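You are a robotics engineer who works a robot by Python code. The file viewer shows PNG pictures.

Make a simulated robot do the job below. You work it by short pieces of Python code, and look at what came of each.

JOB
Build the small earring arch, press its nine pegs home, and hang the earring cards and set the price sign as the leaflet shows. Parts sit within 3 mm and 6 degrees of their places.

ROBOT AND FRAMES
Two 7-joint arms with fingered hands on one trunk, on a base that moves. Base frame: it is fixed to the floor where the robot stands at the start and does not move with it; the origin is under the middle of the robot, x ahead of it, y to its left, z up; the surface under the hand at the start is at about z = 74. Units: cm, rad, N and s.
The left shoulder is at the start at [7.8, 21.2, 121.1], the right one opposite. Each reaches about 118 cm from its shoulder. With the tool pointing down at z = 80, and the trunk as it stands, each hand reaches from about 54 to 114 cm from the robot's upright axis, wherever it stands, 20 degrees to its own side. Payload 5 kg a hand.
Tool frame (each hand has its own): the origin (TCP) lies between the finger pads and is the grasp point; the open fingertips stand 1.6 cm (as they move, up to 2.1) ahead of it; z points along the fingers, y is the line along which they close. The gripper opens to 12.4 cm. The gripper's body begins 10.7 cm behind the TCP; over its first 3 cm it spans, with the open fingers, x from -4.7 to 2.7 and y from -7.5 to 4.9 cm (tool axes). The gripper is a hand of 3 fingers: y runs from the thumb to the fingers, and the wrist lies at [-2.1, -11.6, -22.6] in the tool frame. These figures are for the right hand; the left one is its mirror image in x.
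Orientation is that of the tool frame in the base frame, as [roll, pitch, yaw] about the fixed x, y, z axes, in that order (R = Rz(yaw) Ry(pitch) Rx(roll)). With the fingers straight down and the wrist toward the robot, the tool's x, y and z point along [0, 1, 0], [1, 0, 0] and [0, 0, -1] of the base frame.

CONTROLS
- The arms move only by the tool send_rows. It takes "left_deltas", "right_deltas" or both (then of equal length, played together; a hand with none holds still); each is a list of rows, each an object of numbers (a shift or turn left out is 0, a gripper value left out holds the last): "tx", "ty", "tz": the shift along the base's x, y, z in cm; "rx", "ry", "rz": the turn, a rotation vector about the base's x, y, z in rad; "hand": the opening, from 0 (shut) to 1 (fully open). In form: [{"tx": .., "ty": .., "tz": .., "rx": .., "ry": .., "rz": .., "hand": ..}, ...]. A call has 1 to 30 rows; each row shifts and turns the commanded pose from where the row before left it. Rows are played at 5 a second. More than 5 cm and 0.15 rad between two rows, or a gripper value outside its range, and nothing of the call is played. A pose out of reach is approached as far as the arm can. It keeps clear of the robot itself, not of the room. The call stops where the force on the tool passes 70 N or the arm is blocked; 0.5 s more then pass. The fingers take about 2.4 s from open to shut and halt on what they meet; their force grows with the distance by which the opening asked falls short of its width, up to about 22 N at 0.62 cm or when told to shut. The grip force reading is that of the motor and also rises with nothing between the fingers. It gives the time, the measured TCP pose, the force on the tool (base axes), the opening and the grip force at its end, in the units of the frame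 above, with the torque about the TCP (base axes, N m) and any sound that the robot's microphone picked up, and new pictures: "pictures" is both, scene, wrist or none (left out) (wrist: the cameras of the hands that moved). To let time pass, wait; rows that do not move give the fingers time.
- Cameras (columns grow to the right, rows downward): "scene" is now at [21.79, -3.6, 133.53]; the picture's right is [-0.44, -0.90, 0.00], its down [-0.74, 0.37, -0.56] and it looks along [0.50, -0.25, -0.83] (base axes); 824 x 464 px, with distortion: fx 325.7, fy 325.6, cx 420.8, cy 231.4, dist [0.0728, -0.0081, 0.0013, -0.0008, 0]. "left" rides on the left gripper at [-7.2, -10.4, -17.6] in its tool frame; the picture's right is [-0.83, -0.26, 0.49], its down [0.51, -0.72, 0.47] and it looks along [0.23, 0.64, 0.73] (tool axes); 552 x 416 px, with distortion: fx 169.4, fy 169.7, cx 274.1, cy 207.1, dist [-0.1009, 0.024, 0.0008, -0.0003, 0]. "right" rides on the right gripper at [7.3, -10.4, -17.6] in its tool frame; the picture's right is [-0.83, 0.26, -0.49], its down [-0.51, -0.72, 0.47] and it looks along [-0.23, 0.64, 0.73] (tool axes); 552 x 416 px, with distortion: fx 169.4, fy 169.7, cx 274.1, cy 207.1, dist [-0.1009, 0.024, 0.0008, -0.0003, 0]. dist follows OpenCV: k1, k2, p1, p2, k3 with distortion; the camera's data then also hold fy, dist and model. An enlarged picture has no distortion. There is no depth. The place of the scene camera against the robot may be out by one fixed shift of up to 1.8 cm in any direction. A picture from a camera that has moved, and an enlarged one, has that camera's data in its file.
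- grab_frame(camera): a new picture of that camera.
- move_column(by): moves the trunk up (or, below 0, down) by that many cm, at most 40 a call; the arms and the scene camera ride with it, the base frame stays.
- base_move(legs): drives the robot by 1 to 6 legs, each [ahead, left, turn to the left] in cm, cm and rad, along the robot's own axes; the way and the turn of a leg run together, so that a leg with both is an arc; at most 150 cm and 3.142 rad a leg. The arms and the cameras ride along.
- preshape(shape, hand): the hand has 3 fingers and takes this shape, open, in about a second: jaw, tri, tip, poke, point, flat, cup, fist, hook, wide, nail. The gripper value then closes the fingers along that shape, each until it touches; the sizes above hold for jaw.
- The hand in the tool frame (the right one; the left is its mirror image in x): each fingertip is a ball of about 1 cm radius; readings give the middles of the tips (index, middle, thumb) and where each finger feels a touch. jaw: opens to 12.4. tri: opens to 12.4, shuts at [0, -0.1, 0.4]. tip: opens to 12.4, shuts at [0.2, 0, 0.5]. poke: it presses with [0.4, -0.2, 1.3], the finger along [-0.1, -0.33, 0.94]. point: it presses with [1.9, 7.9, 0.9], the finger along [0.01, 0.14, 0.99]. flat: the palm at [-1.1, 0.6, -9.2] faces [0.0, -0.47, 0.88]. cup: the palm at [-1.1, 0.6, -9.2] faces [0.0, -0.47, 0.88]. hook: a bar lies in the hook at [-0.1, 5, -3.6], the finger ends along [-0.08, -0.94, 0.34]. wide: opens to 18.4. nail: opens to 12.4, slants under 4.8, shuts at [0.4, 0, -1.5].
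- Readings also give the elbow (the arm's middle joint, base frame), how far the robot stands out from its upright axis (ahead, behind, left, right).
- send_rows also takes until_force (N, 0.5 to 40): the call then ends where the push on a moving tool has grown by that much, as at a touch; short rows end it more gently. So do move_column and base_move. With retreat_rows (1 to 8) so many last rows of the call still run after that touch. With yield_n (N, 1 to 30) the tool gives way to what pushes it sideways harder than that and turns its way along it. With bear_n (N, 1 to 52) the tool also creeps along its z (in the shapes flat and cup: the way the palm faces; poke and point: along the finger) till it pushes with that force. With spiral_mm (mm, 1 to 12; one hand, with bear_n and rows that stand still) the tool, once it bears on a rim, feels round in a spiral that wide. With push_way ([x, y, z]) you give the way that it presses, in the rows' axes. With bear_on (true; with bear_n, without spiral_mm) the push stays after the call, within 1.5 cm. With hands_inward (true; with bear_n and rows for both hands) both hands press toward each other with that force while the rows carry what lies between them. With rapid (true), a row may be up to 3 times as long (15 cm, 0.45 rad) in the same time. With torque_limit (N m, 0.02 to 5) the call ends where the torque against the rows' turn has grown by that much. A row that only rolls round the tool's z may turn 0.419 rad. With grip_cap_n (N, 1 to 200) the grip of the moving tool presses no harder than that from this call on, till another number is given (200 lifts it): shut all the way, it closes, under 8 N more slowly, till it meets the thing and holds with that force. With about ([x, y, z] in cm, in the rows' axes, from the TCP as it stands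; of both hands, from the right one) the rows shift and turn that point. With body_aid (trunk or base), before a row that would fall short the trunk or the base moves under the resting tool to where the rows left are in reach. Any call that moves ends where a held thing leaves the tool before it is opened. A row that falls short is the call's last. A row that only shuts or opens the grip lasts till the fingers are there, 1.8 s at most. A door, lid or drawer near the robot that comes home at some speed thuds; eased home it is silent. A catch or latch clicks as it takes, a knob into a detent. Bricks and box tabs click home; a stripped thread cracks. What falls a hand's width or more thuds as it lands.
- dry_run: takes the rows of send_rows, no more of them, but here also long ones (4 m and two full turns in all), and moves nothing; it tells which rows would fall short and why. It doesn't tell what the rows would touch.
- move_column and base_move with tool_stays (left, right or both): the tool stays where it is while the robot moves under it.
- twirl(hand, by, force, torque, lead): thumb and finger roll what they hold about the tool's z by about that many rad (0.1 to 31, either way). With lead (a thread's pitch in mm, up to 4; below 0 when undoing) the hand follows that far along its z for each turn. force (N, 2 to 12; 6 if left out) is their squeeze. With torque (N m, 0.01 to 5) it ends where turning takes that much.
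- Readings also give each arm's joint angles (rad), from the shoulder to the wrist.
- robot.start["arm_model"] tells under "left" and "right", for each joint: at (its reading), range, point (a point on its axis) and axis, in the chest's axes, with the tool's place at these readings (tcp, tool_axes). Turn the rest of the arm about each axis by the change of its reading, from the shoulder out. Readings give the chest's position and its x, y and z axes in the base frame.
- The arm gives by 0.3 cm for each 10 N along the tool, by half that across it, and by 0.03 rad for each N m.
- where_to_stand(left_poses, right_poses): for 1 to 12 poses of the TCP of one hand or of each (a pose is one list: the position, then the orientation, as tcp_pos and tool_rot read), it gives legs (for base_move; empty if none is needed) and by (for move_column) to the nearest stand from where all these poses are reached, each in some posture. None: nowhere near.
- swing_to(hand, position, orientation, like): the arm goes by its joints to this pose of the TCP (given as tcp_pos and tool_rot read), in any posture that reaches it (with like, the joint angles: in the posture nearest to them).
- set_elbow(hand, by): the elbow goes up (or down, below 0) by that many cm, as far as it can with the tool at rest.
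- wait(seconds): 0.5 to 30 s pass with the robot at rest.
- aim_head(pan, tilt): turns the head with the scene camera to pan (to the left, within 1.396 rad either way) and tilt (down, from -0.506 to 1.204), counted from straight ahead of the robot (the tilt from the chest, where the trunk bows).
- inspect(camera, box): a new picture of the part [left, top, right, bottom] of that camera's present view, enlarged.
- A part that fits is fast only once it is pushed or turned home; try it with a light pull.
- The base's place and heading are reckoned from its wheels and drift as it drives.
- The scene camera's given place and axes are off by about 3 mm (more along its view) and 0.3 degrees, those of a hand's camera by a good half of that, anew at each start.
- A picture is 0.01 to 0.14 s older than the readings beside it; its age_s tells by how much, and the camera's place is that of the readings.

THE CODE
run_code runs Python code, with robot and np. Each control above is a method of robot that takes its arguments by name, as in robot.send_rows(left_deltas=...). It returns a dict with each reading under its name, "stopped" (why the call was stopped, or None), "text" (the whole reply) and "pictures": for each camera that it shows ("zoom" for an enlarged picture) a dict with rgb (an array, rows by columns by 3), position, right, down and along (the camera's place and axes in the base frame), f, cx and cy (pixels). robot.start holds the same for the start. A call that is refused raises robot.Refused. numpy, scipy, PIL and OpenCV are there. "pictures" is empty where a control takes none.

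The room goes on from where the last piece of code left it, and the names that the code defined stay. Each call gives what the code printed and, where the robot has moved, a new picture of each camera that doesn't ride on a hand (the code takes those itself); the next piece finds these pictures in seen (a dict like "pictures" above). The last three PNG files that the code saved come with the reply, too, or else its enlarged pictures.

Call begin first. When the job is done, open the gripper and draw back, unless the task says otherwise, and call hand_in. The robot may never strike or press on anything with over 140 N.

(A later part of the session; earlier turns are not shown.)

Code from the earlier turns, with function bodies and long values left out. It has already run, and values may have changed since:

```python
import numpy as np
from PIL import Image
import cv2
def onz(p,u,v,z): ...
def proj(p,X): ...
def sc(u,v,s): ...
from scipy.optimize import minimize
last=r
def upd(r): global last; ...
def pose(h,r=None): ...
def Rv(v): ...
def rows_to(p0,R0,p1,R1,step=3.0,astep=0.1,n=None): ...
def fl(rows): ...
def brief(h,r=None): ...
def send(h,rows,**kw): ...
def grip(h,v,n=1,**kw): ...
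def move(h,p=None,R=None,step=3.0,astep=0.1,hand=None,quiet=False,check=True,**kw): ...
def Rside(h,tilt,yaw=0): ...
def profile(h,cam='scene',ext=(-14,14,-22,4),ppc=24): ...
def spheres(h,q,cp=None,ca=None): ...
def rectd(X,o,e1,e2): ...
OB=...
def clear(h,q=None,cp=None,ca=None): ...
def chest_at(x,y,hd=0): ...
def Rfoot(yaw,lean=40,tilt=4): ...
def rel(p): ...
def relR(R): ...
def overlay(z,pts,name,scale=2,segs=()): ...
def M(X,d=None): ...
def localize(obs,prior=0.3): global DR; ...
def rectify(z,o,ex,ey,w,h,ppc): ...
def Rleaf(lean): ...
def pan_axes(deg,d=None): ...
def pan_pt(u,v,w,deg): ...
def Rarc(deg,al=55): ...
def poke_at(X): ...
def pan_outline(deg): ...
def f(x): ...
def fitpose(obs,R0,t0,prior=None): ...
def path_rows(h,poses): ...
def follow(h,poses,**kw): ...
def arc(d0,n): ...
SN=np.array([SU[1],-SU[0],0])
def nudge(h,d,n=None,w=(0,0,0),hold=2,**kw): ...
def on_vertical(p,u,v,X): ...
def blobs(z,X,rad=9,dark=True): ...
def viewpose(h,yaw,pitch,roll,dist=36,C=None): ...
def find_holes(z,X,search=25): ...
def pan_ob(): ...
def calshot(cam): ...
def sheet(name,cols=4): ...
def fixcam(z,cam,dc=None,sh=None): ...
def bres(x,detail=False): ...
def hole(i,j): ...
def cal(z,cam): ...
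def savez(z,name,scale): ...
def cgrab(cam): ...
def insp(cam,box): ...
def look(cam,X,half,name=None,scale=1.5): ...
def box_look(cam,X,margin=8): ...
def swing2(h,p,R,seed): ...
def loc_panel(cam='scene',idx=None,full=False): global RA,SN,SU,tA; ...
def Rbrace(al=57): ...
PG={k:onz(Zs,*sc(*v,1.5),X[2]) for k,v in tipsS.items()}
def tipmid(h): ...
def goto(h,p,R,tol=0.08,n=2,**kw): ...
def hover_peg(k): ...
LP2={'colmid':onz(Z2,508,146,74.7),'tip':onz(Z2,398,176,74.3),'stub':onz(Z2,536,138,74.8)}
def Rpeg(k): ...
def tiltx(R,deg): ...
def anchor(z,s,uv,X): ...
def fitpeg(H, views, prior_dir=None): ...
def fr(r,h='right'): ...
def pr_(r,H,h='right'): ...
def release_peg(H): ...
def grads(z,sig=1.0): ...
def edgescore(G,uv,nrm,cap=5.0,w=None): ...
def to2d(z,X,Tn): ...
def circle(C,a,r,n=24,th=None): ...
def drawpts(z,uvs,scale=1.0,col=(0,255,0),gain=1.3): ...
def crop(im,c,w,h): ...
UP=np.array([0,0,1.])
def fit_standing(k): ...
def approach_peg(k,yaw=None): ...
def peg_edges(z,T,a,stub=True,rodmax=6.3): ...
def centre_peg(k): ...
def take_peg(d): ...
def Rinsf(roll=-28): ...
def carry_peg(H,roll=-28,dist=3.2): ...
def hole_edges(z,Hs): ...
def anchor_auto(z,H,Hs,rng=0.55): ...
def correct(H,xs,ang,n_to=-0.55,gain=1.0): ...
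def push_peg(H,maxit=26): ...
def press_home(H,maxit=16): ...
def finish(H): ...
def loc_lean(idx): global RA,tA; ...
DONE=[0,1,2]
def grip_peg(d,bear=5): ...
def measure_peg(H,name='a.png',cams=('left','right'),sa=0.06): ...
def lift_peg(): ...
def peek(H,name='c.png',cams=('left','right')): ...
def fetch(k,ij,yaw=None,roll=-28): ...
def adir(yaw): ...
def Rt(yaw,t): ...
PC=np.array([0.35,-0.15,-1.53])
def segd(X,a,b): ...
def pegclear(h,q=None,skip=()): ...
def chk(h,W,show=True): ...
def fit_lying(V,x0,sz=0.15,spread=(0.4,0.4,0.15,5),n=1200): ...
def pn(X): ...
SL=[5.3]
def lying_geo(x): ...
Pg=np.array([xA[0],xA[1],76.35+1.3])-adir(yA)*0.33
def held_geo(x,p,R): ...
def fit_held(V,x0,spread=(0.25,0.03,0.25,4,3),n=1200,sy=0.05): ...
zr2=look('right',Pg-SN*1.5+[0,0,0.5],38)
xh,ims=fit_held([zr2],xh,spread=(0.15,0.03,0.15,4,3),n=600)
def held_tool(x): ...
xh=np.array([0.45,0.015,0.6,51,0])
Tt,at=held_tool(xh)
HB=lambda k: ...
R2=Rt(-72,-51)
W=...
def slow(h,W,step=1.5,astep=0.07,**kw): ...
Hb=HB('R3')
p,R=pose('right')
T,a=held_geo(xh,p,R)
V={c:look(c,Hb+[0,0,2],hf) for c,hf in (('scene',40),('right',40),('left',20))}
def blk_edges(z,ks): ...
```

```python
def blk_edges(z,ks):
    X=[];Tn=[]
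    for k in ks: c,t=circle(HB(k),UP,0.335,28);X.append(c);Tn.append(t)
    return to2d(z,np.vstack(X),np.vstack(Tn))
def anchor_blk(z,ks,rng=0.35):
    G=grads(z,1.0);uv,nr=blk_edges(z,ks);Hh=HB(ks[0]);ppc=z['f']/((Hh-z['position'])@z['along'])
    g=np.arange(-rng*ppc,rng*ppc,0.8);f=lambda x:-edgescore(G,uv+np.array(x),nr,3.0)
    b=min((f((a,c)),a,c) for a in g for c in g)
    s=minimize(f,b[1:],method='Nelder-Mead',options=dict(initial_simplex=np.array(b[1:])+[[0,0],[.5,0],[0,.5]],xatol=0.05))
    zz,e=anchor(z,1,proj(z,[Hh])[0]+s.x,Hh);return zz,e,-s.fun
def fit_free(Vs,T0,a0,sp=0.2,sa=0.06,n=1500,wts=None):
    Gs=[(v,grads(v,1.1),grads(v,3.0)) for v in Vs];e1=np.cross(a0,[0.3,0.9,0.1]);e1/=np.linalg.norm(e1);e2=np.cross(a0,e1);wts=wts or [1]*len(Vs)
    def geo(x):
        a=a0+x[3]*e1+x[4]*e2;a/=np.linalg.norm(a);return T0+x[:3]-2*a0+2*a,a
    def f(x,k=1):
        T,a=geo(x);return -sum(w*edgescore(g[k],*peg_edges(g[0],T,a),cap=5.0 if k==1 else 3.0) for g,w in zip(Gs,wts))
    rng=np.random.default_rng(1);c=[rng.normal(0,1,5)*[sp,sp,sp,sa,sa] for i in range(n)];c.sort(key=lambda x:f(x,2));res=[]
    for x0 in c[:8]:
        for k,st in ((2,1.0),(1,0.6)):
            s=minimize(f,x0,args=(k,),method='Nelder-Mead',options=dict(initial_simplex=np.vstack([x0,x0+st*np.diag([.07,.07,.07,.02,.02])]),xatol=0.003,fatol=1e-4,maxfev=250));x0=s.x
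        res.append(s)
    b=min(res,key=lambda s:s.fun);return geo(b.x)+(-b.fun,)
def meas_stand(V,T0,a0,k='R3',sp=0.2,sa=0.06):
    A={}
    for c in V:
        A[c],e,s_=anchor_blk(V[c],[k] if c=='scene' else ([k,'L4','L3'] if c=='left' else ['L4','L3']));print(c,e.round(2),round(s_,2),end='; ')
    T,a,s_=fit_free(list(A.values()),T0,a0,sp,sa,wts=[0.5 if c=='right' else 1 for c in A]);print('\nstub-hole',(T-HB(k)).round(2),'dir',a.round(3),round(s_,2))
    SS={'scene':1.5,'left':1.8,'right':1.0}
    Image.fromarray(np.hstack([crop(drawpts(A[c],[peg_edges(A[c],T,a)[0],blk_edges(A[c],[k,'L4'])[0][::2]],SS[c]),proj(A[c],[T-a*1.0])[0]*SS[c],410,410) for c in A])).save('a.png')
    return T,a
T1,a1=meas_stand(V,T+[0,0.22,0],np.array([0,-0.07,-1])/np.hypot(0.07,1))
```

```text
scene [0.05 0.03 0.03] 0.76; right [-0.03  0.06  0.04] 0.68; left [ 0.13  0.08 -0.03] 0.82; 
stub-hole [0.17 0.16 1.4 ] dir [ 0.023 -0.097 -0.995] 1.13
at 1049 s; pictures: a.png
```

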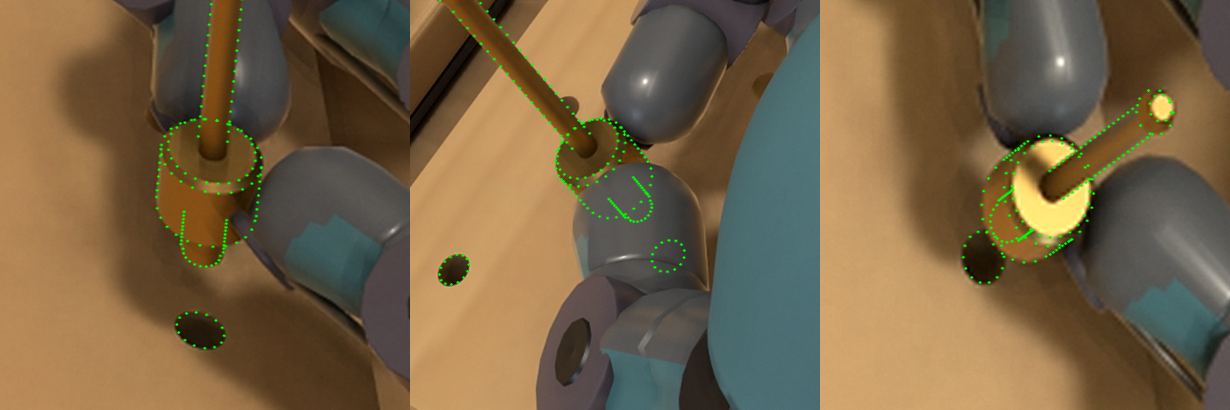

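```python
def corr_stand(T,a,h,k='R3',ga=1.0):
    p,R=pose('right');w=np.cross(a,-UP)*ga
    if np.linalg.norm(w)<0.02: w*=0
    Tn=HB(k)+[0,0,h];pn=Tn+Rv(w)@(p-T)
    return nudge('right',pn-p,w=w,n=3,hold=1)
r=corr_stand(T1,a1,0.3);brief('right')
V={c:look(c,Hb+[0,0,2],hf) for c,hf in (('scene',40),('left',20))}
T1,a1=meas_stand(V,Hb+[0,0,0.3],-UP,sp=0.12,sa=0.03)
```

```text
R p[ 60.36 -19.06  77.01] rot[-3.062 -0.99   1.668] F[0.2, -0.6, -0.2] M[0.02, -0.01, 0.02] op0.55 gf2.7 q[ 1.52  0.98 -1.36  1.4   2.49 -0.58 -0.2 ] right_touch:[[0.72, 0.56, -0.77], None, [0.59, -0.8, -0.7]]
scene [0.05 0.02 0.04] 0.53; left [ 0.13  0.09 -0.03] 0.72; 
stub-hole [ 0.11 -0.08  0.28] dir [-0.025 -0.017 -1.   ] 0.97
at 1050 s; pictures: scene, a.png
```

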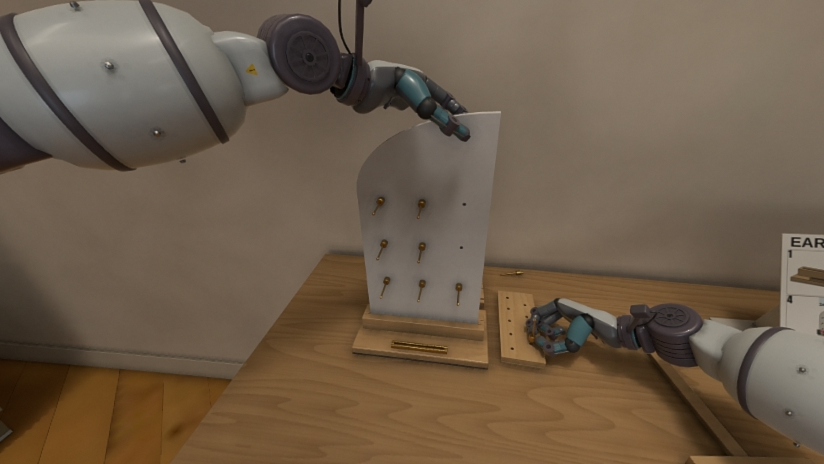

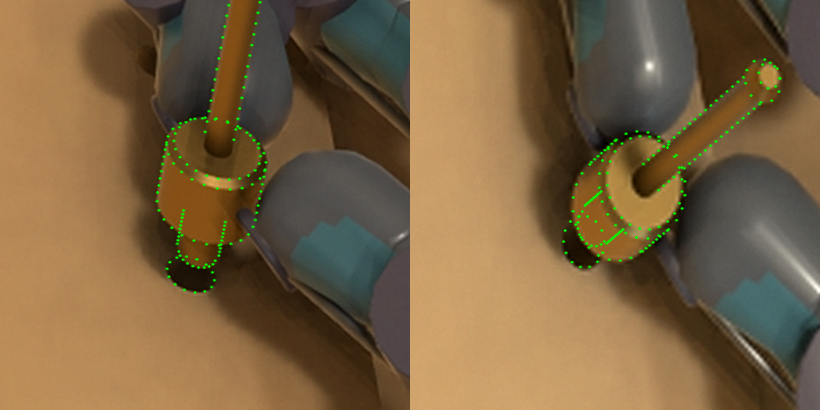

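```python
r=send('right',[{'tx':-0.11,'ty':0.05,'tz':-0.12},{'tz':-0.2},{'tz':-0.2},{'tz':-0.15},{}]);brief('right')
V={c:look(c,Hb+[0,0,2],hf) for c,hf in (('scene',40),('left',20))}
T1,a1=meas_stand(V,Hb+[0,0,-0.3],-UP,sp=0.15,sa=0.05);savez(V['scene'],'b.png',1.3)
```

```text
R p[ 60.36 -18.87  76.58] rot[-3.076 -0.99   1.686] F[1.4, -1.7, 5.9] M[-0.19, -0.25, 0.03] op0.47 gf4.6 q[ 1.47  0.97 -1.28  1.38  2.44 -0.6  -0.19] right_touch:[[0.64, 0.52, -0.62], [-2.43, 3.42, -3.01], [0.58, -0.82, -0.54]]
scene [-0.01 -0.27  0.1 ] 0.42; left [ 0.14  0.1  -0.03] 0.71; 
stub-hole [ 0.13 -0.26 -0.86] dir [-0.003 -0.009 -1.   ] 0.75
at 1052 s; pictures: scene, a.png, b.png
```

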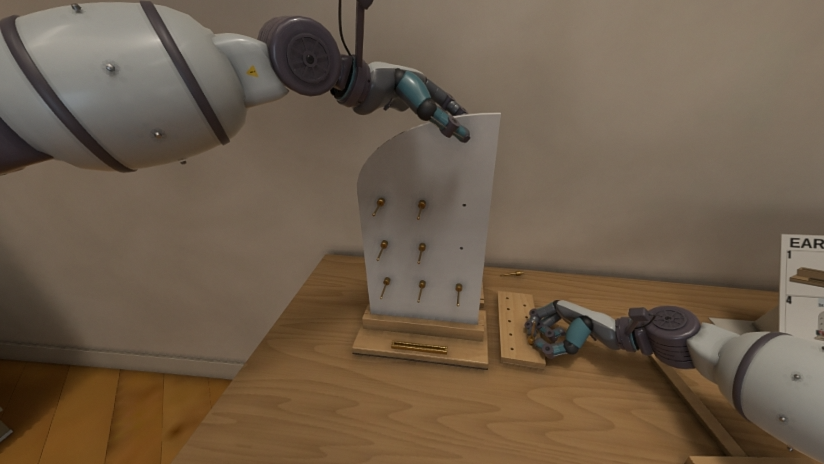

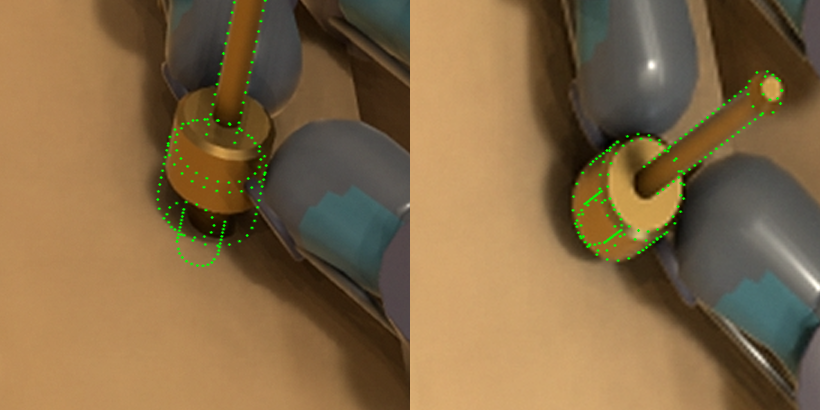

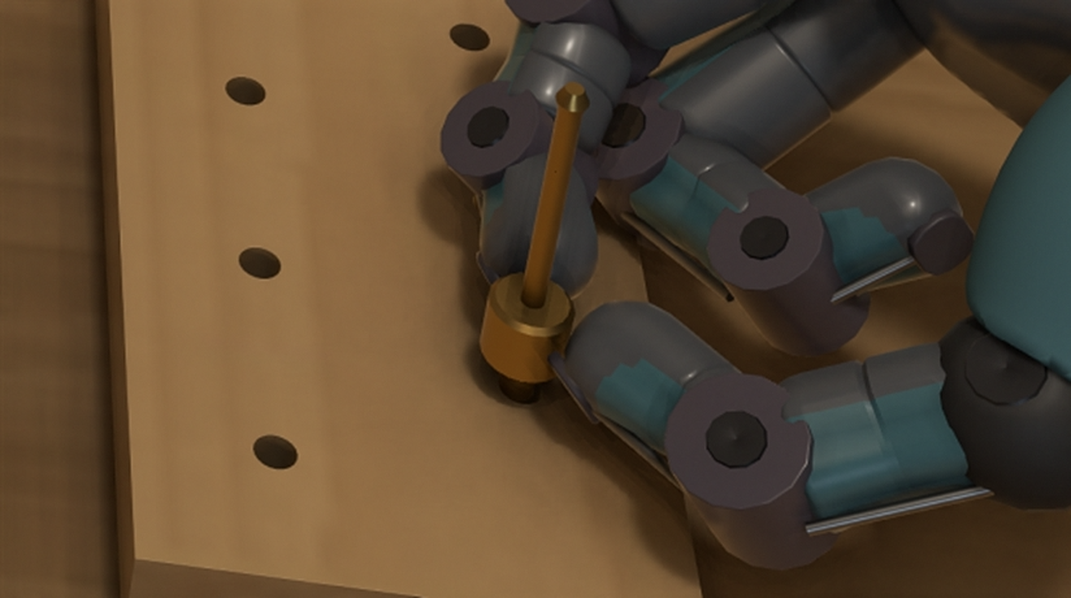

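```python
def meas_stand2(V,T0,a0,sp=0.15,sa=0.04,k='R3'):
    A={c:(anchor_blk(V[c],['L4','L3'],0.2)[0] if c!='scene' else anchor_blk(V[c],['L4','L3'],0.12)[0]) for c in V}
    T,a,s_=fit_free(list(A.values()),T0,a0,sp,sa,n=900);print('stub-hole',(T-HB(k)).round(2),'dir',a.round(3),round(s_,2))
    SS={'scene':2.2,'left':2.4,'right':1.0}
    Image.fromarray(np.hstack([crop(drawpts(A[c],[peg_edges(A[c],T,a)[0][::2],blk_edges(A[c],[k,'L4'])[0][::2]],SS[c],gain=1.8),proj(A[c],[T-a*0.8])[0]*SS[c],500,500) for c in A])).save('a.png')
    return T,a
T1,a1=meas_stand2(V,Hb+[0,0,-0.1],-UP)
```

```text
stub-hole [ 0.05  0.09 -0.13] dir [-0.003 -0.015 -1.   ] 0.95
at 1052 s; pictures: a.png
```

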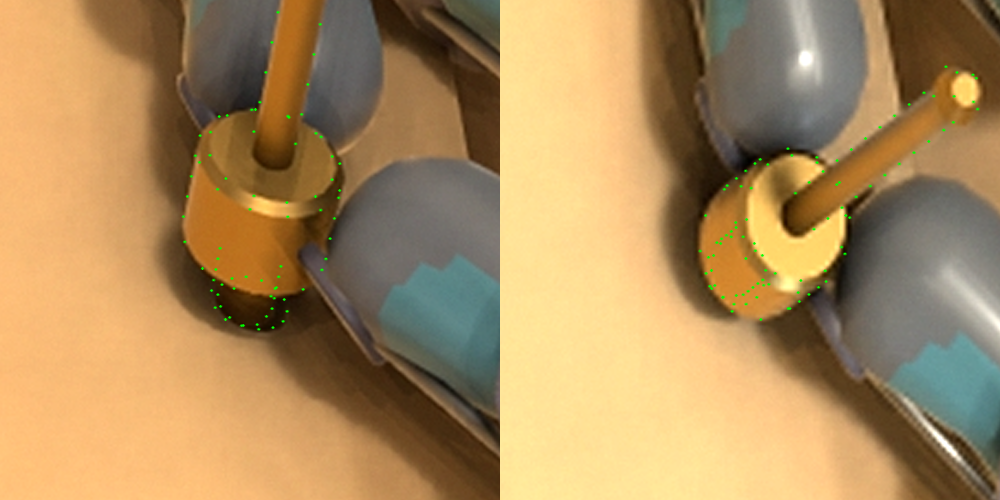

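```python
r=send('right',[{'tx':-0.03,'ty':-0.06,'tz':-0.05},{'hand':0.095},{},{},{}]);brief('right')
V={c:look(c,Hb+[0,0,2],hf) for c,hf in (('scene',40),('left',20))}
savez(V['scene'],'b.png',1.3)
T1,a1=meas_stand2(V,Hb+[0,0,-0.8],-UP)
```

```text
R p[ 60.32 -18.91  76.56] rot[-3.081 -0.991  1.691] F[1.5, 0.2, 7.0] M[-0.21, -0.26, 0.09] op1.01 gf0.1 q[ 1.47  0.97 -1.28  1.38  2.44 -0.6  -0.19] right_touch:[None, [-2.23, 3.32, -3.0], None]
stub-hole [ 0.03  0.05 -0.96] dir [-0.004  0.002 -1.   ] 0.86
at 1053 s; pictures: scene, b.png, a.png
```

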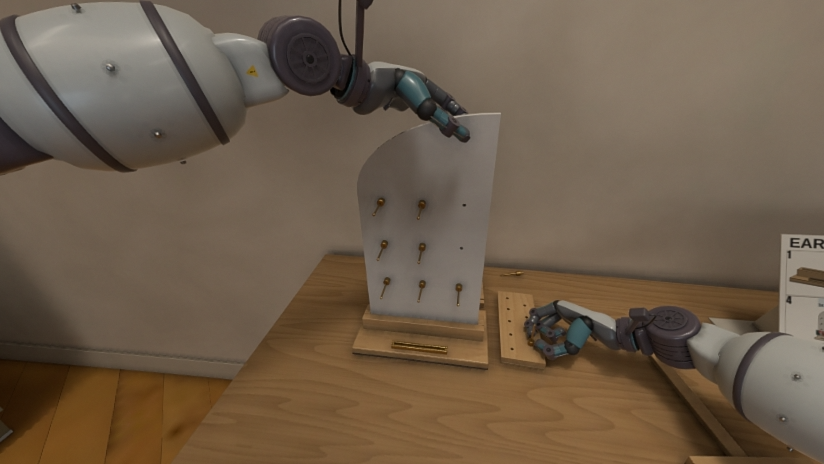

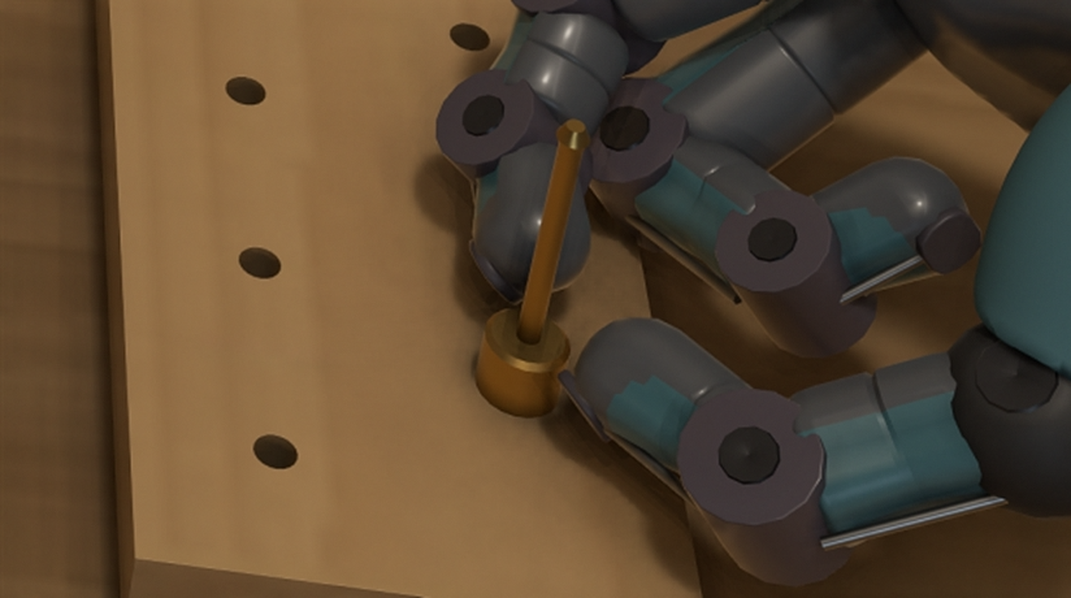

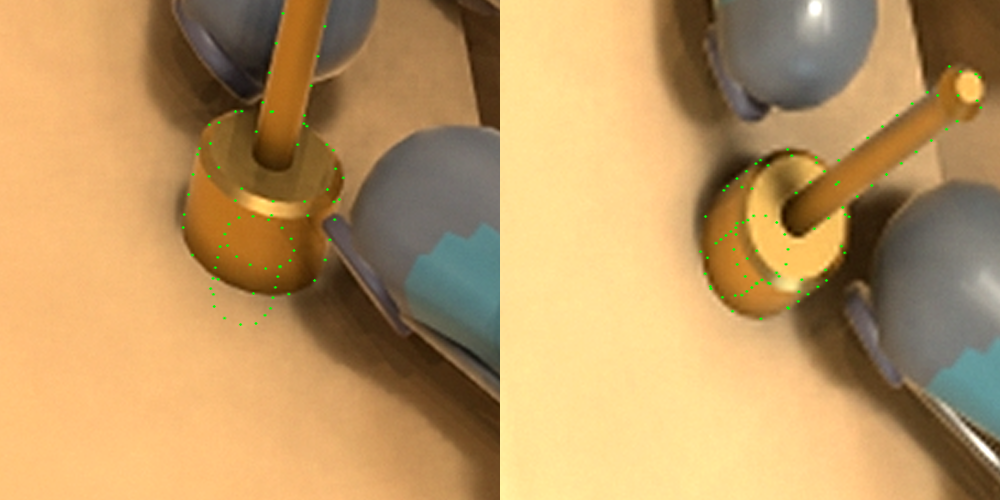

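```python
nudge('right',[0,0,0.5],n=2,hold=0);grip('right',0.18,1)
nudge('right',[1.0,-3.2,2.0],n=4,hold=0);nudge('right',[0,-1,9],n=4,hold=0)
Rk=tiltx(Rpeg('R3'),-4.5);W=[(np.array([60,-22,90]),Rk)];chk('right',W);slow('right',W,3,0.12)
H,xs,ang=fetch('R3',(1,2))
```

```text
[ 1.89  1.03 -1.42  1.62  1.79 -0.89 -0.52] 0.0 {'panel': (8.1, 'pip')}
R p[ 59.88 -22.08  89.85] rot[3.062 0.007 2.537] F[-0.9, 0.0, 0.1] M[0.02, -0.02, -0.01] op2.34 gf0.0 q[ 1.9   1.03 -1.42  1.63  1.78 -0.88 -0.51]
(8.1, 'pip')
R p[ 60.46 -19.09  86.55] rot[ 3.067 -0.001  2.54 ] F[-0.3, 0.4, -0.6] M[-0.02, -0.02, -0.01] op2.34 gf0.0 q[ 1.86  0.98 -1.43  1.61  1.74 -0.84 -0.48]
fit R3 [0.07 0.04] score 0.39
offset in tool [-0.19  0.14  0.01]
2 holes; lean -0.84 du 0.01 res 0.003
touch z 75.84 75.68 75.72 op 0.99 4.8 [[0.59, 0.49, -1.47], None, [0.41, -0.88, -1.72]] [[0.67, 1.27, -1.54], [-1.31, -0.35, -6.82], [0.31, -1.71, -1.73]]
R p[ 53.87  -1.15 100.09] rot[-1.659  1.086 -1.716] F[-0.4, 0.3, -0.7] M[0.0, 0.02, 0.0] op0.92 gf4.9 q[ 1.73  0.9  -1.41  2.3   0.18 -0.9  -0.71] right_touch:[[0.58, 0.48, -1.52], None, [0.55, -0.87, -1.72]]
left [ 0.07  0.27 -0.08] 0.53; right [-0.03  0.06 -0.11] 0.8; 
stub u,v,n [-0.18  0.01 -1.38] dir [-0.4 -1.5] score 0.64
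left [ 0.07  0.26 -0.07] 0.5; right [ 0.   -0.02  0.1 ] 0.64; 
stub u,v,n [ 0.06  0.04 -0.64] dir [ 2.  -1.2] score 0.63
at 1085 s; pictures: scene, b.png, a.png
```

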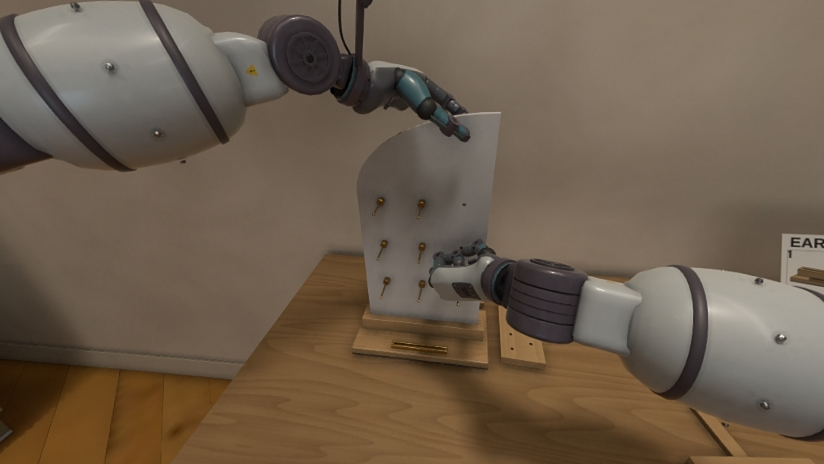

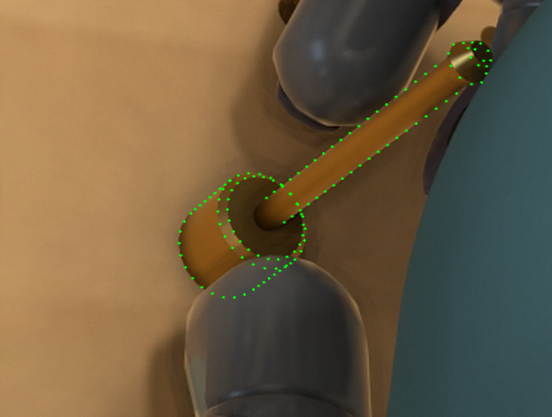

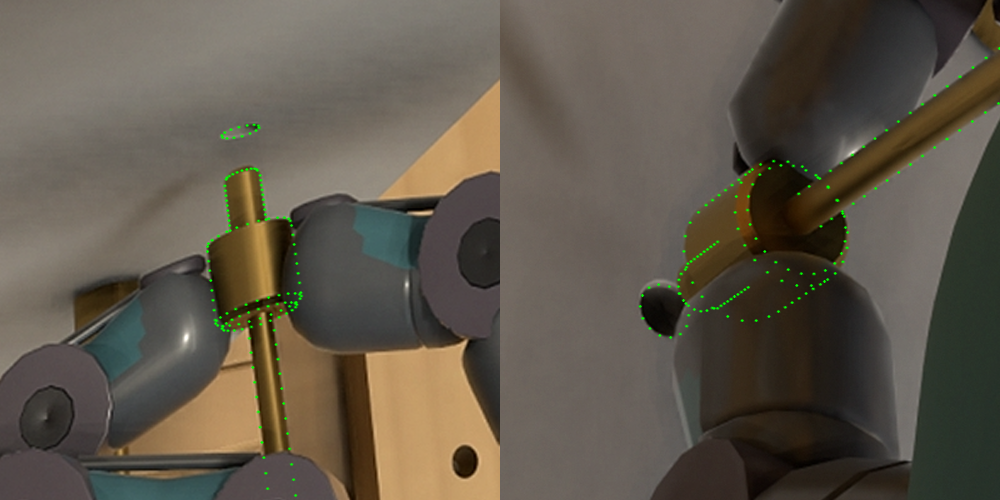

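```python
correct(H,xs,ang*0.4,-0.35); print(push_peg(H)); peek(H);brief('right');brief('left')
```

```text
[(-2.35, 0.3), (-2.1, 0.0), (-1.92, -0.2), (-1.74, -0.4), (-1.68, -0.1), (-1.42, -0.2), (-1.37, -0.4), (-1.31, -0.6), (-1.12, -1.1), (-1.06, -1.6), (-0.96, -3.0)]
contact
R p[ 63.35  -2.23 100.1 ] rot[-1.611  1.086 -1.667] F[-3.1, -0.4, 1.5] M[0.03, -0.02, -0.01] op0.97 gf4.9 q[ 1.77  0.85 -1.42  2.07  0.24 -0.72 -0.78] right_touch:[[0.55, 0.44, -1.51], None, [0.41, -0.77, -1.63]]
L p[ 63.06  -1.38 122.93] rot[3.135 0.994 1.428] F[0.9, 0.6, 0.4] M[0.01, 0.01, 0.03] op4.46 gf0.0 q[ 2.24  0.71 -1.44  1.68 -1.49  0.64 -1.91] left_touch:[[-0.89, 2.28, 0.49], None, None]
at 1094 s; pictures: scene, c.png
```

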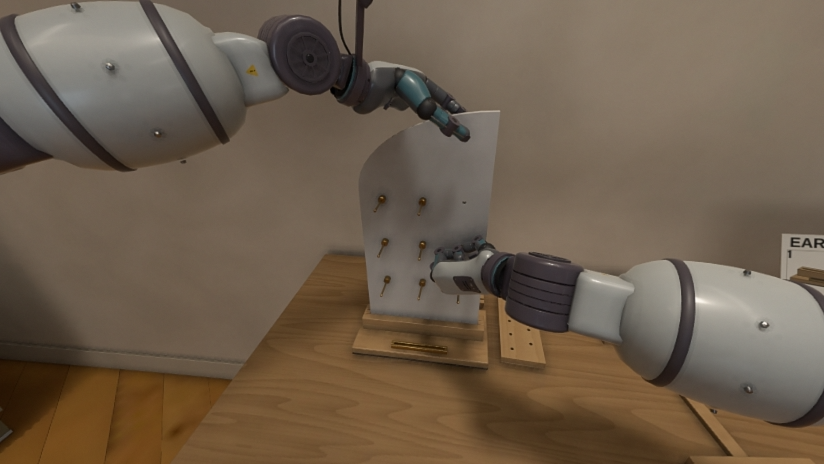

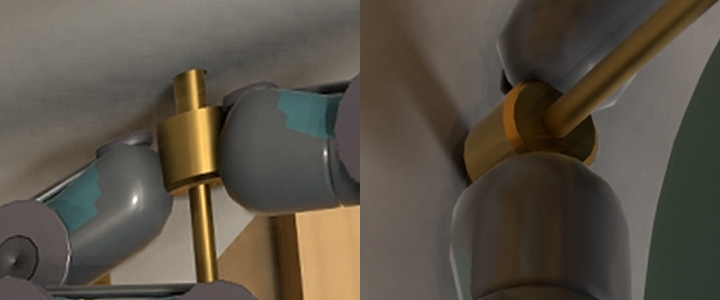

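```python
finish(H); DONE.append(5)
r=grip('right',0.18,1);brief('right')
PB=np.array([88,-22,74.5])
z=box_look('scene',np.array([[76,-34,74],[94,-10,77]]),8);savez(z,'a.png',1.5);zB=z
```

```text
heard snap
[(-0.78, -3.7, 1.7), (-0.72, -4.6, 2.0), (-0.67, -6.3, 3.0), (-0.66, -7.5, 3.7), (-0.43, -9.6, 5.0), (-0.31, -7.9, 3.4), (-0.21, -8.9, 4.4)]
unloaded [ 0.19 -0.09 -0.42] [ 0.4 -0.2 -0.5]
back [ 0.14  0.03 -7.9 ] [-0.3 -0.6 -0.2] None
R p[ 56.48  -1.25 100.19] rot[-1.611  1.084 -1.667] F[0.2, -1.1, -0.5] M[-0.01, 0.02, 0.03] op2.26 gf0.1 q[ 1.72  0.88 -1.41  2.24  0.18 -0.84 -0.73]
at 1110 s; pictures: scene, a.png
```

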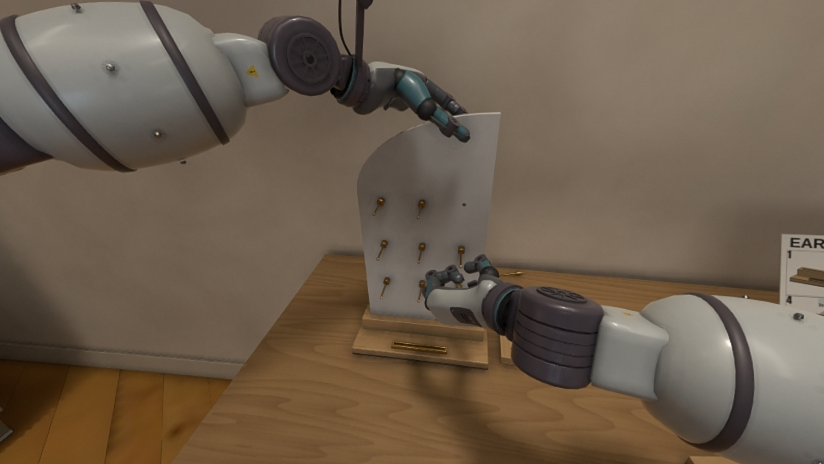

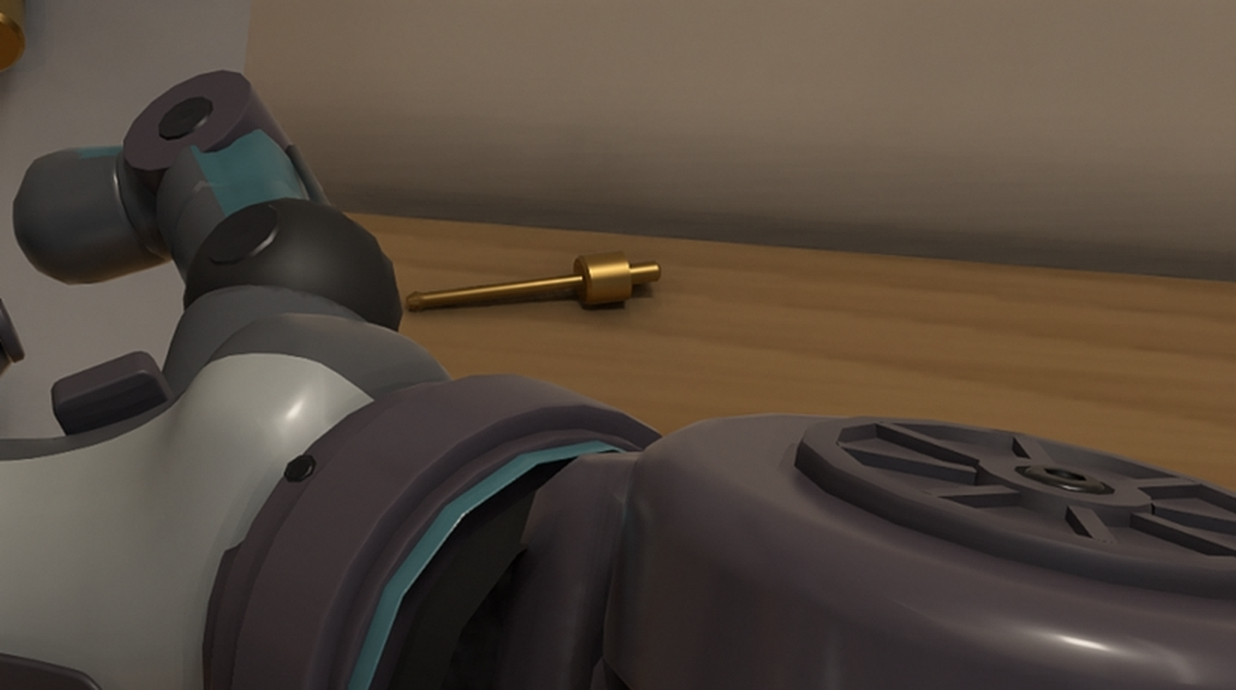

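```python
p,R=pose('right');R3_=Rt(-7,35)
W=[(p+[-6,-3,0],R),(np.array([51,-25,95]),R3_)];chk('right',W);slow('right',W,4,0.12)
print(last['stands out'],last['robot x, y, heading'])
zpre=cgrab('scene');BASE_PEG=list(last['robot x, y, heading'])
r=upd(robot.base_move(legs=[[15,0,0]],tool_stays='left'));print(r['stopped'],r['robot x, y, heading']);brief('left');brief('right')
z=cgrab('scene');overlay(z,[HB(k) for k in PG]+[hole(2,2),LP2['colmid']],'a.png',1.5)
zB=box_look('scene',np.array([[70,-34,74],[94,-10,77]]),8);overlay(zB,[HB(k) for k in PG],'b.png',1.5)
```

```text
[ 1.68  1.   -1.4   2.39  0.13 -0.87 -0.7 ] 0.0 {'panel': (10.2, 'pip'), 'pegs': (4.3, 'pip', 4)}
[ 1.77  1.36 -1.33  2.05  1.7  -0.57 -1.03] 0.0 {'pegs': (7.4, 'pip', 5)}
R p[ 50.96 -24.84  94.95] rot[2.963 0.593 2.87 ] F[-0.8, 0.1, 0.6] M[-0.01, -0.03, 0.0] op2.34 gf0.1 q[ 1.87  1.36 -1.43  2.05  1.72 -0.56 -1.02]
[90.5, 27.7, 58.1, 75.5] [-19.22, 5.64, -0.016]
None [-4.42, 5.41, -0.016]
L p[ 62.93  -1.51 122.92] rot[3.128 0.998 1.422] F[0.5, 0.6, 0.3] M[0.01, -0.01, -0.01] op4.39 gf0.0 q[ 2.3   0.87 -1.46  2.09 -1.76  0.66 -1.48]
R p[ 65.7  -25.39  94.91] rot[2.965 0.593 2.869] F[-0.5, 0.2, 0.3] M[0.0, -0.01, -0.03] op2.34 gf0.0 q[ 1.84  1.36 -1.4   2.05  1.71 -0.56 -1.03]
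at 1117 s; pictures: scene, a.png, b.png
```

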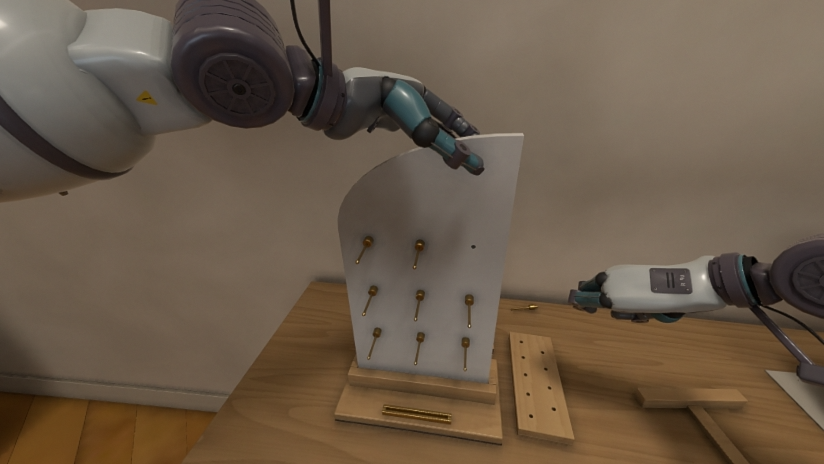

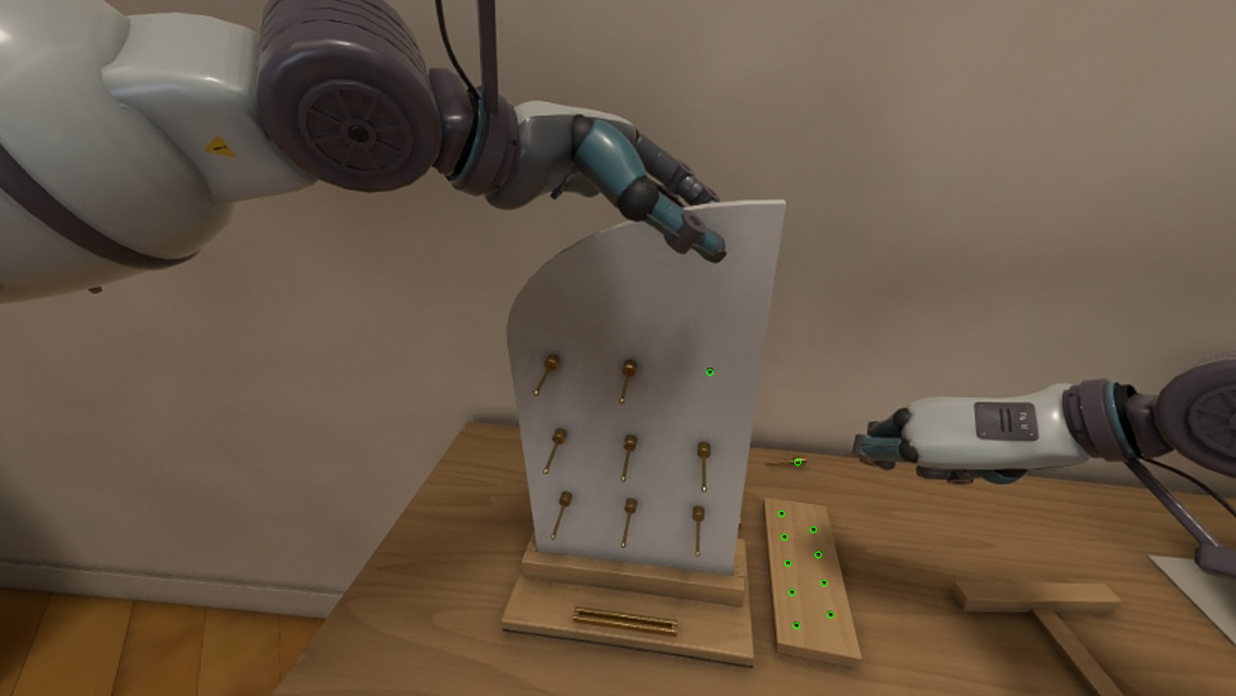

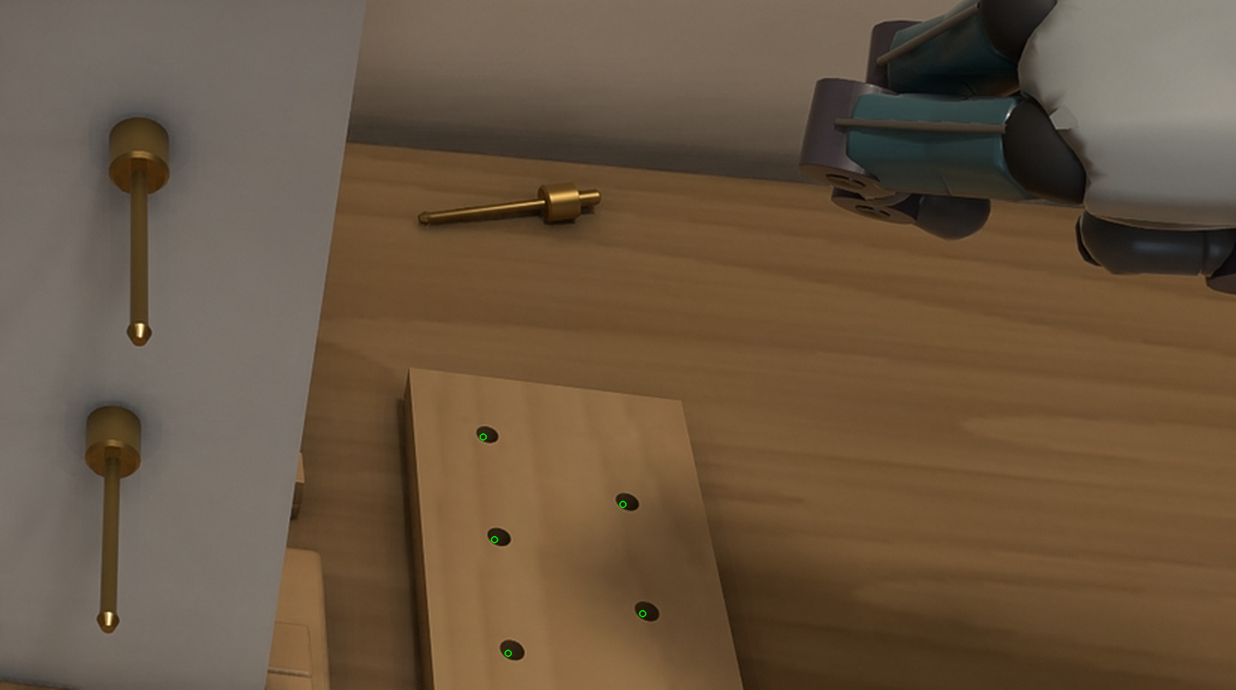

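```python
SL[0]=5.3
c0=onz(zB,*sc(560,203,1.5),74.72);xB,ims=fit_lying([zB],[c0[0],c0[1],74.72,-84],sz=0.02,spread=(0.2,0.1,0.02,3),n=500)
E1=onz(zB,*sc(348,143,1.5),74);E2=onz(zB,*sc(810,181,1.5),74);E3=onz(zB,*sc(1200,214,1.5),74)
eu=(E1-E2)/np.linalg.norm(E1-E2);en=np.array([eu[1],-eu[0],0]);print(E1,E2,np.degrees(np.arctan2(en[1],en[0])))
T,a=lying_geo(xB);print('to edge: collar',(E1-xB[:3])@en,'tip',(E1-(T-6.95*a))@en)
zw=insp('scene',[0,350,200,440]);savez(zw,'a.png',1.2)
for uv in [(410,368),(682,401)]: print('block far',onz(zB,*sc(*uv,1.5),76.25).round(1))
z=cgrab('scene')
for uv in [(0,392),(215,413)]: X=onz(z,*uv,0);print('baseboard',X.round(1),(X-E1)@en)
for uv in [(637,390),(737,389),(747,401),(645,399)]: print('rest',onz(z,*uv,76).round(1))
```

```text
lying [ 87.97 -23.63  74.72 -87.14] score 0.44
[ 92.557 -16.559  74.   ] [ 90.324 -34.383  74.   ] -7.138137612360788
to edge: collar 3.67362330171126 tip 4.610892576619349
block far [ 78.4 -15.5  76.2]
block far [ 76.9 -24.4  76.2]
baseboard [121.5 186.2   0. ] 3.5112989202261367
baseboard [108.1  90.9   0. ] 2.095281116913959
rest [ 64.7 -36.4  76. ]
rest [ 65.8 -54.9  76. ]
rest [ 63.4 -54.7  76. ]
rest [ 62.9 -36.8  76. ]
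at 1117 s; pictures: a.png
```

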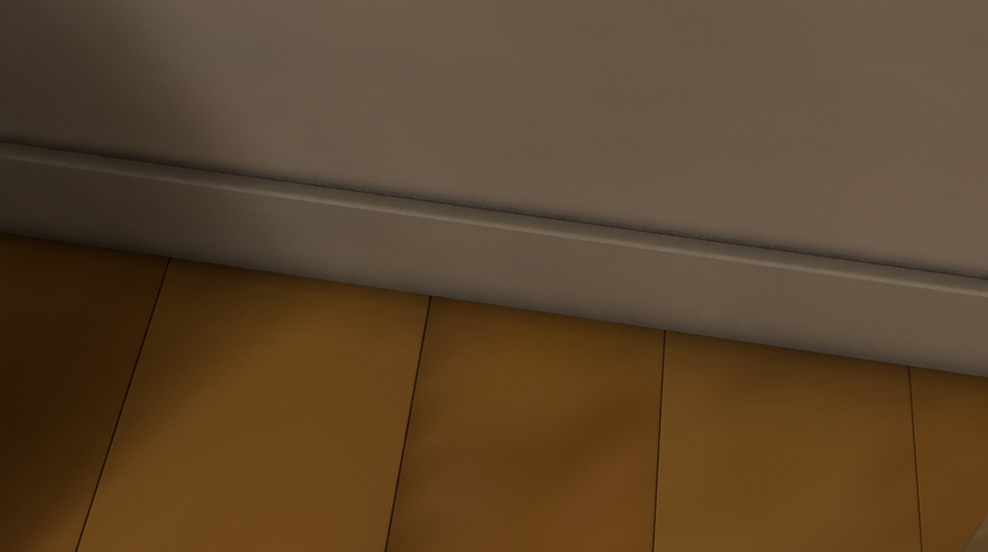

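```python
OB['wall']=(E1+en*2.0-eu*150-UP*74,eu*300,UP*250.)
R1=Rt(xB[3],0);PrB=np.array(xB[:3])-adir(xB[3])*2.4;PrB[2]=74.95
W=[(np.array([72,-26,90]),R1),(PrB+[-5,0,6]-R1@PC,R1),(PrB+[-3,0,2.5]-R1@PC,R1)];chk('right',W+[(PrB-R1@PC,R1)])
print(robot.dry_run(right_deltas=fl(path_rows('right',W+[(PrB-R1@PC,R1)])))['text'])
print(pose('right')[1].round(2),R1.round(2))
```

```text
[ 1.71  1.1  -1.24  1.98  0.79 -1.17  1.03] 0.0 {'panel': (8.4, 'cam')}
[ 1.65  0.84 -1.3   1.62  0.67 -1.03  1.  ] 0.0 {'wall': (3.2, 'pip'), 'table': (7.6, 'pip'), 'panel': (6.8, 'cam'), 'pegs': (10.8, 'cam', 5)}
[ 1.63  0.79 -1.31  1.52  0.65 -0.97  0.98] 0.0 {'wall': (1.2, 'pip'), 'table': (4.1, 'pip'), 'panel': (8.8, 'cam')}
[ 1.63  0.73 -1.32  1.39  0.66 -0.91  0.95] 0.0 {'wall': (-1.8, 'pip'), 'table': (1.9, 'pip'), 'panel': (10.6, 'cam')}
every row is in reach
right fingertips at the last pose, as now bent (base frame): [[90.2, -21.3, 75.1], [87.1, -22.9, 79.1], [85.9, -21.1, 74.9]]
[[-0.8   0.17  0.58]
 [ 0.22  0.97  0.02]
 [-0.56  0.15 -0.82]] [[ 0.07  0.99  0.1 ]
 [ 1.   -0.08  0.  ]
 [ 0.01  0.09 -1.  ]]
at 1117 s; pictures: scene
```

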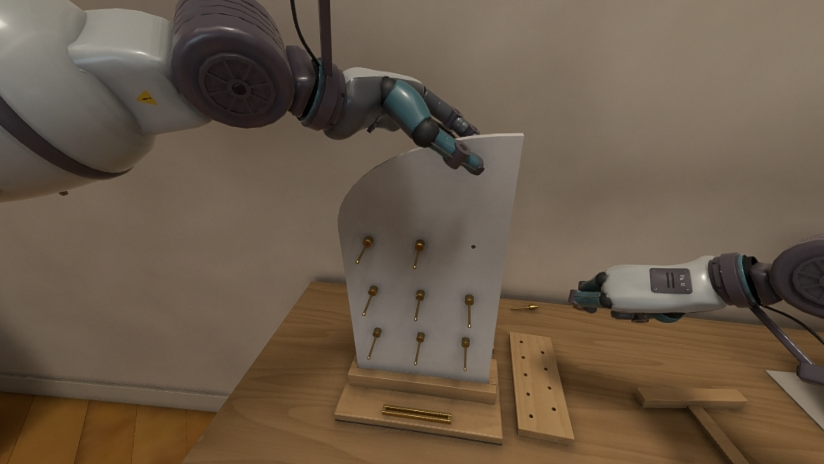

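```python
grip('right',0.13,1)
slow('right',W,3,0.12)
r=send('right',[{'tx':0.3}]*11+[{}],until_force=2.2);brief('right')
p,R=pose('right');print((p+R@PC-PrB).round(2))
zr=look('right',PrB,55,'a.png',1.6);zs=look('scene',PrB+[0,0,3],45,'b.png',1.3)
```

```text
R p[ 85.23 -21.58  76.01] rot[ 3.047 -0.014  1.498] F[-0.2, -0.1, -0.9] M[-0.01, 0.02, -0.03] op1.67 gf0.0 q[ 1.67  0.8  -1.38  1.52  0.67 -0.95  1.02]
R p[ 87.88 -21.46  75.94] rot[ 3.043 -0.015  1.495] F[-0.3, -0.4, -0.2] M[0.0, -0.1, -0.07] op1.63 gf0.0 q[ 1.68  0.75 -1.36  1.44  0.69 -0.92  0.97] STOP:stopped in row 11 (right hand): the force on the tool changed by as much as was asked; the commanded pose now lies on the row's line, as far along as the tool got right_touch:[[0.39, 6.75, -4.45], None, None]
[-0.24  0.12  2.5 ]
at 1126 s; pictures: scene, a.png, b.png
```

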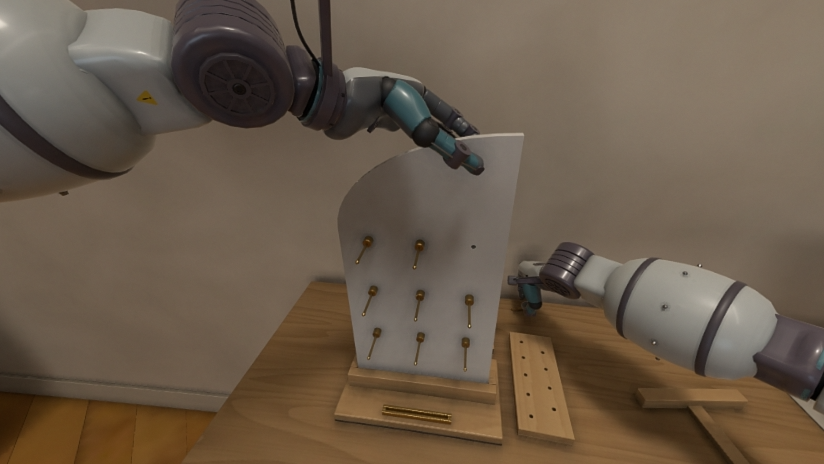

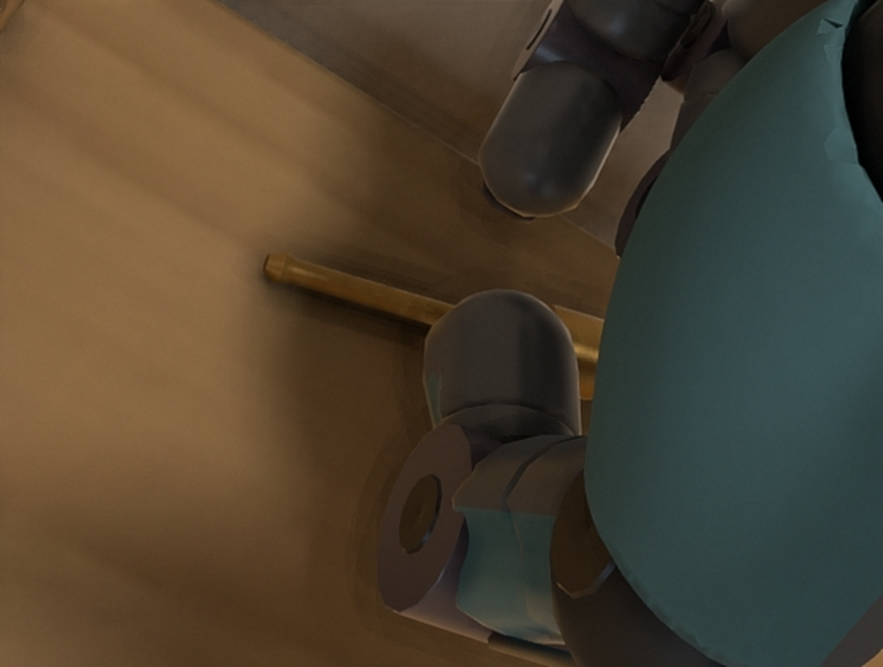

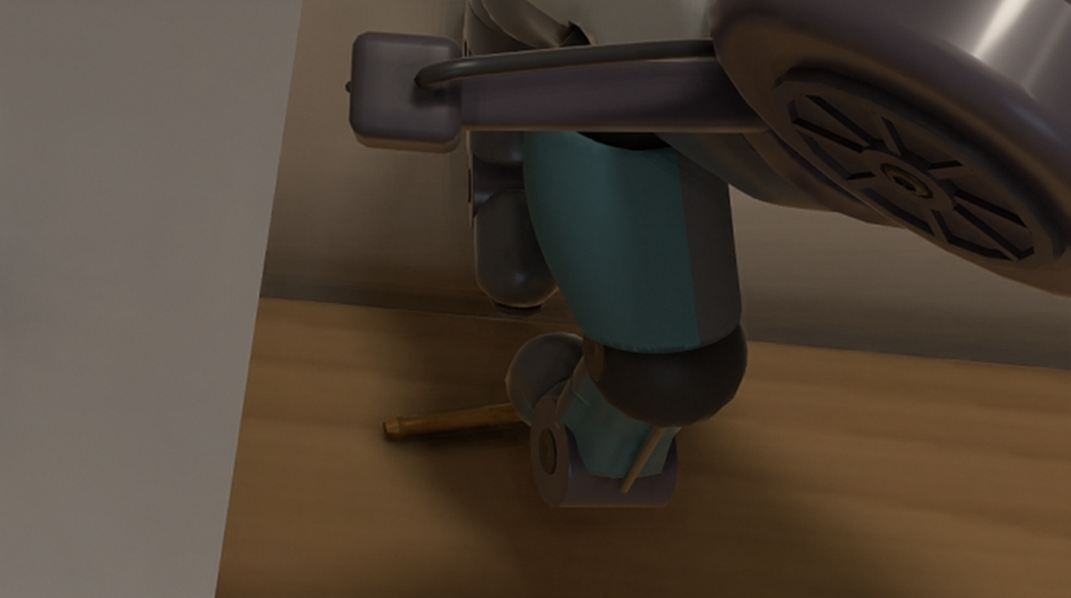

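```python
xB2,ims=fit_lying([zr],xB,sz=0.02,spread=(0.15,0.15,0.02,2),n=400)
Pr2=np.array(xB2[:3])-adir(xB2[3])*2.4;p,R=pose('right');print('rod - pinch',(Pr2-(p+R@PC)).round(2))
Image.fromarray(ims[0]).save('c.png')
nudge('right',[-0.35,0,0],n=1,hold=0);grip('right',0.16,2)
r=nudge('right',[0,0,-1.5],n=3,hold=1,until_force=2.5);brief('right')
p,R=pose('right');print([(p+R@np.array(t)-Pr2).round(2) for t in last['right_fingertips']])
zr=look('right',PrB,45,'a.png',1.6)
```

```text
lying [ 88.55 -23.6   74.72 -84.4 ] score 0.21
rod - pinch [ 0.71 -0.1  -2.73]
R p[ 87.51 -21.56  74.56] rot[ 3.045 -0.017  1.496] F[-0.9, -0.1, -0.1] M[0.01, -0.01, -0.02] op1.93 gf0.0 q[ 1.66  0.75 -1.36  1.43  0.67 -0.91  0.98]
[array([ 1.07, -0.05,  1.48]), array([-1.8 , -1.61,  5.37]), array([-2.9 ,  0.09,  1.28])]
at 1128 s; pictures: scene, c.png, a.png
```

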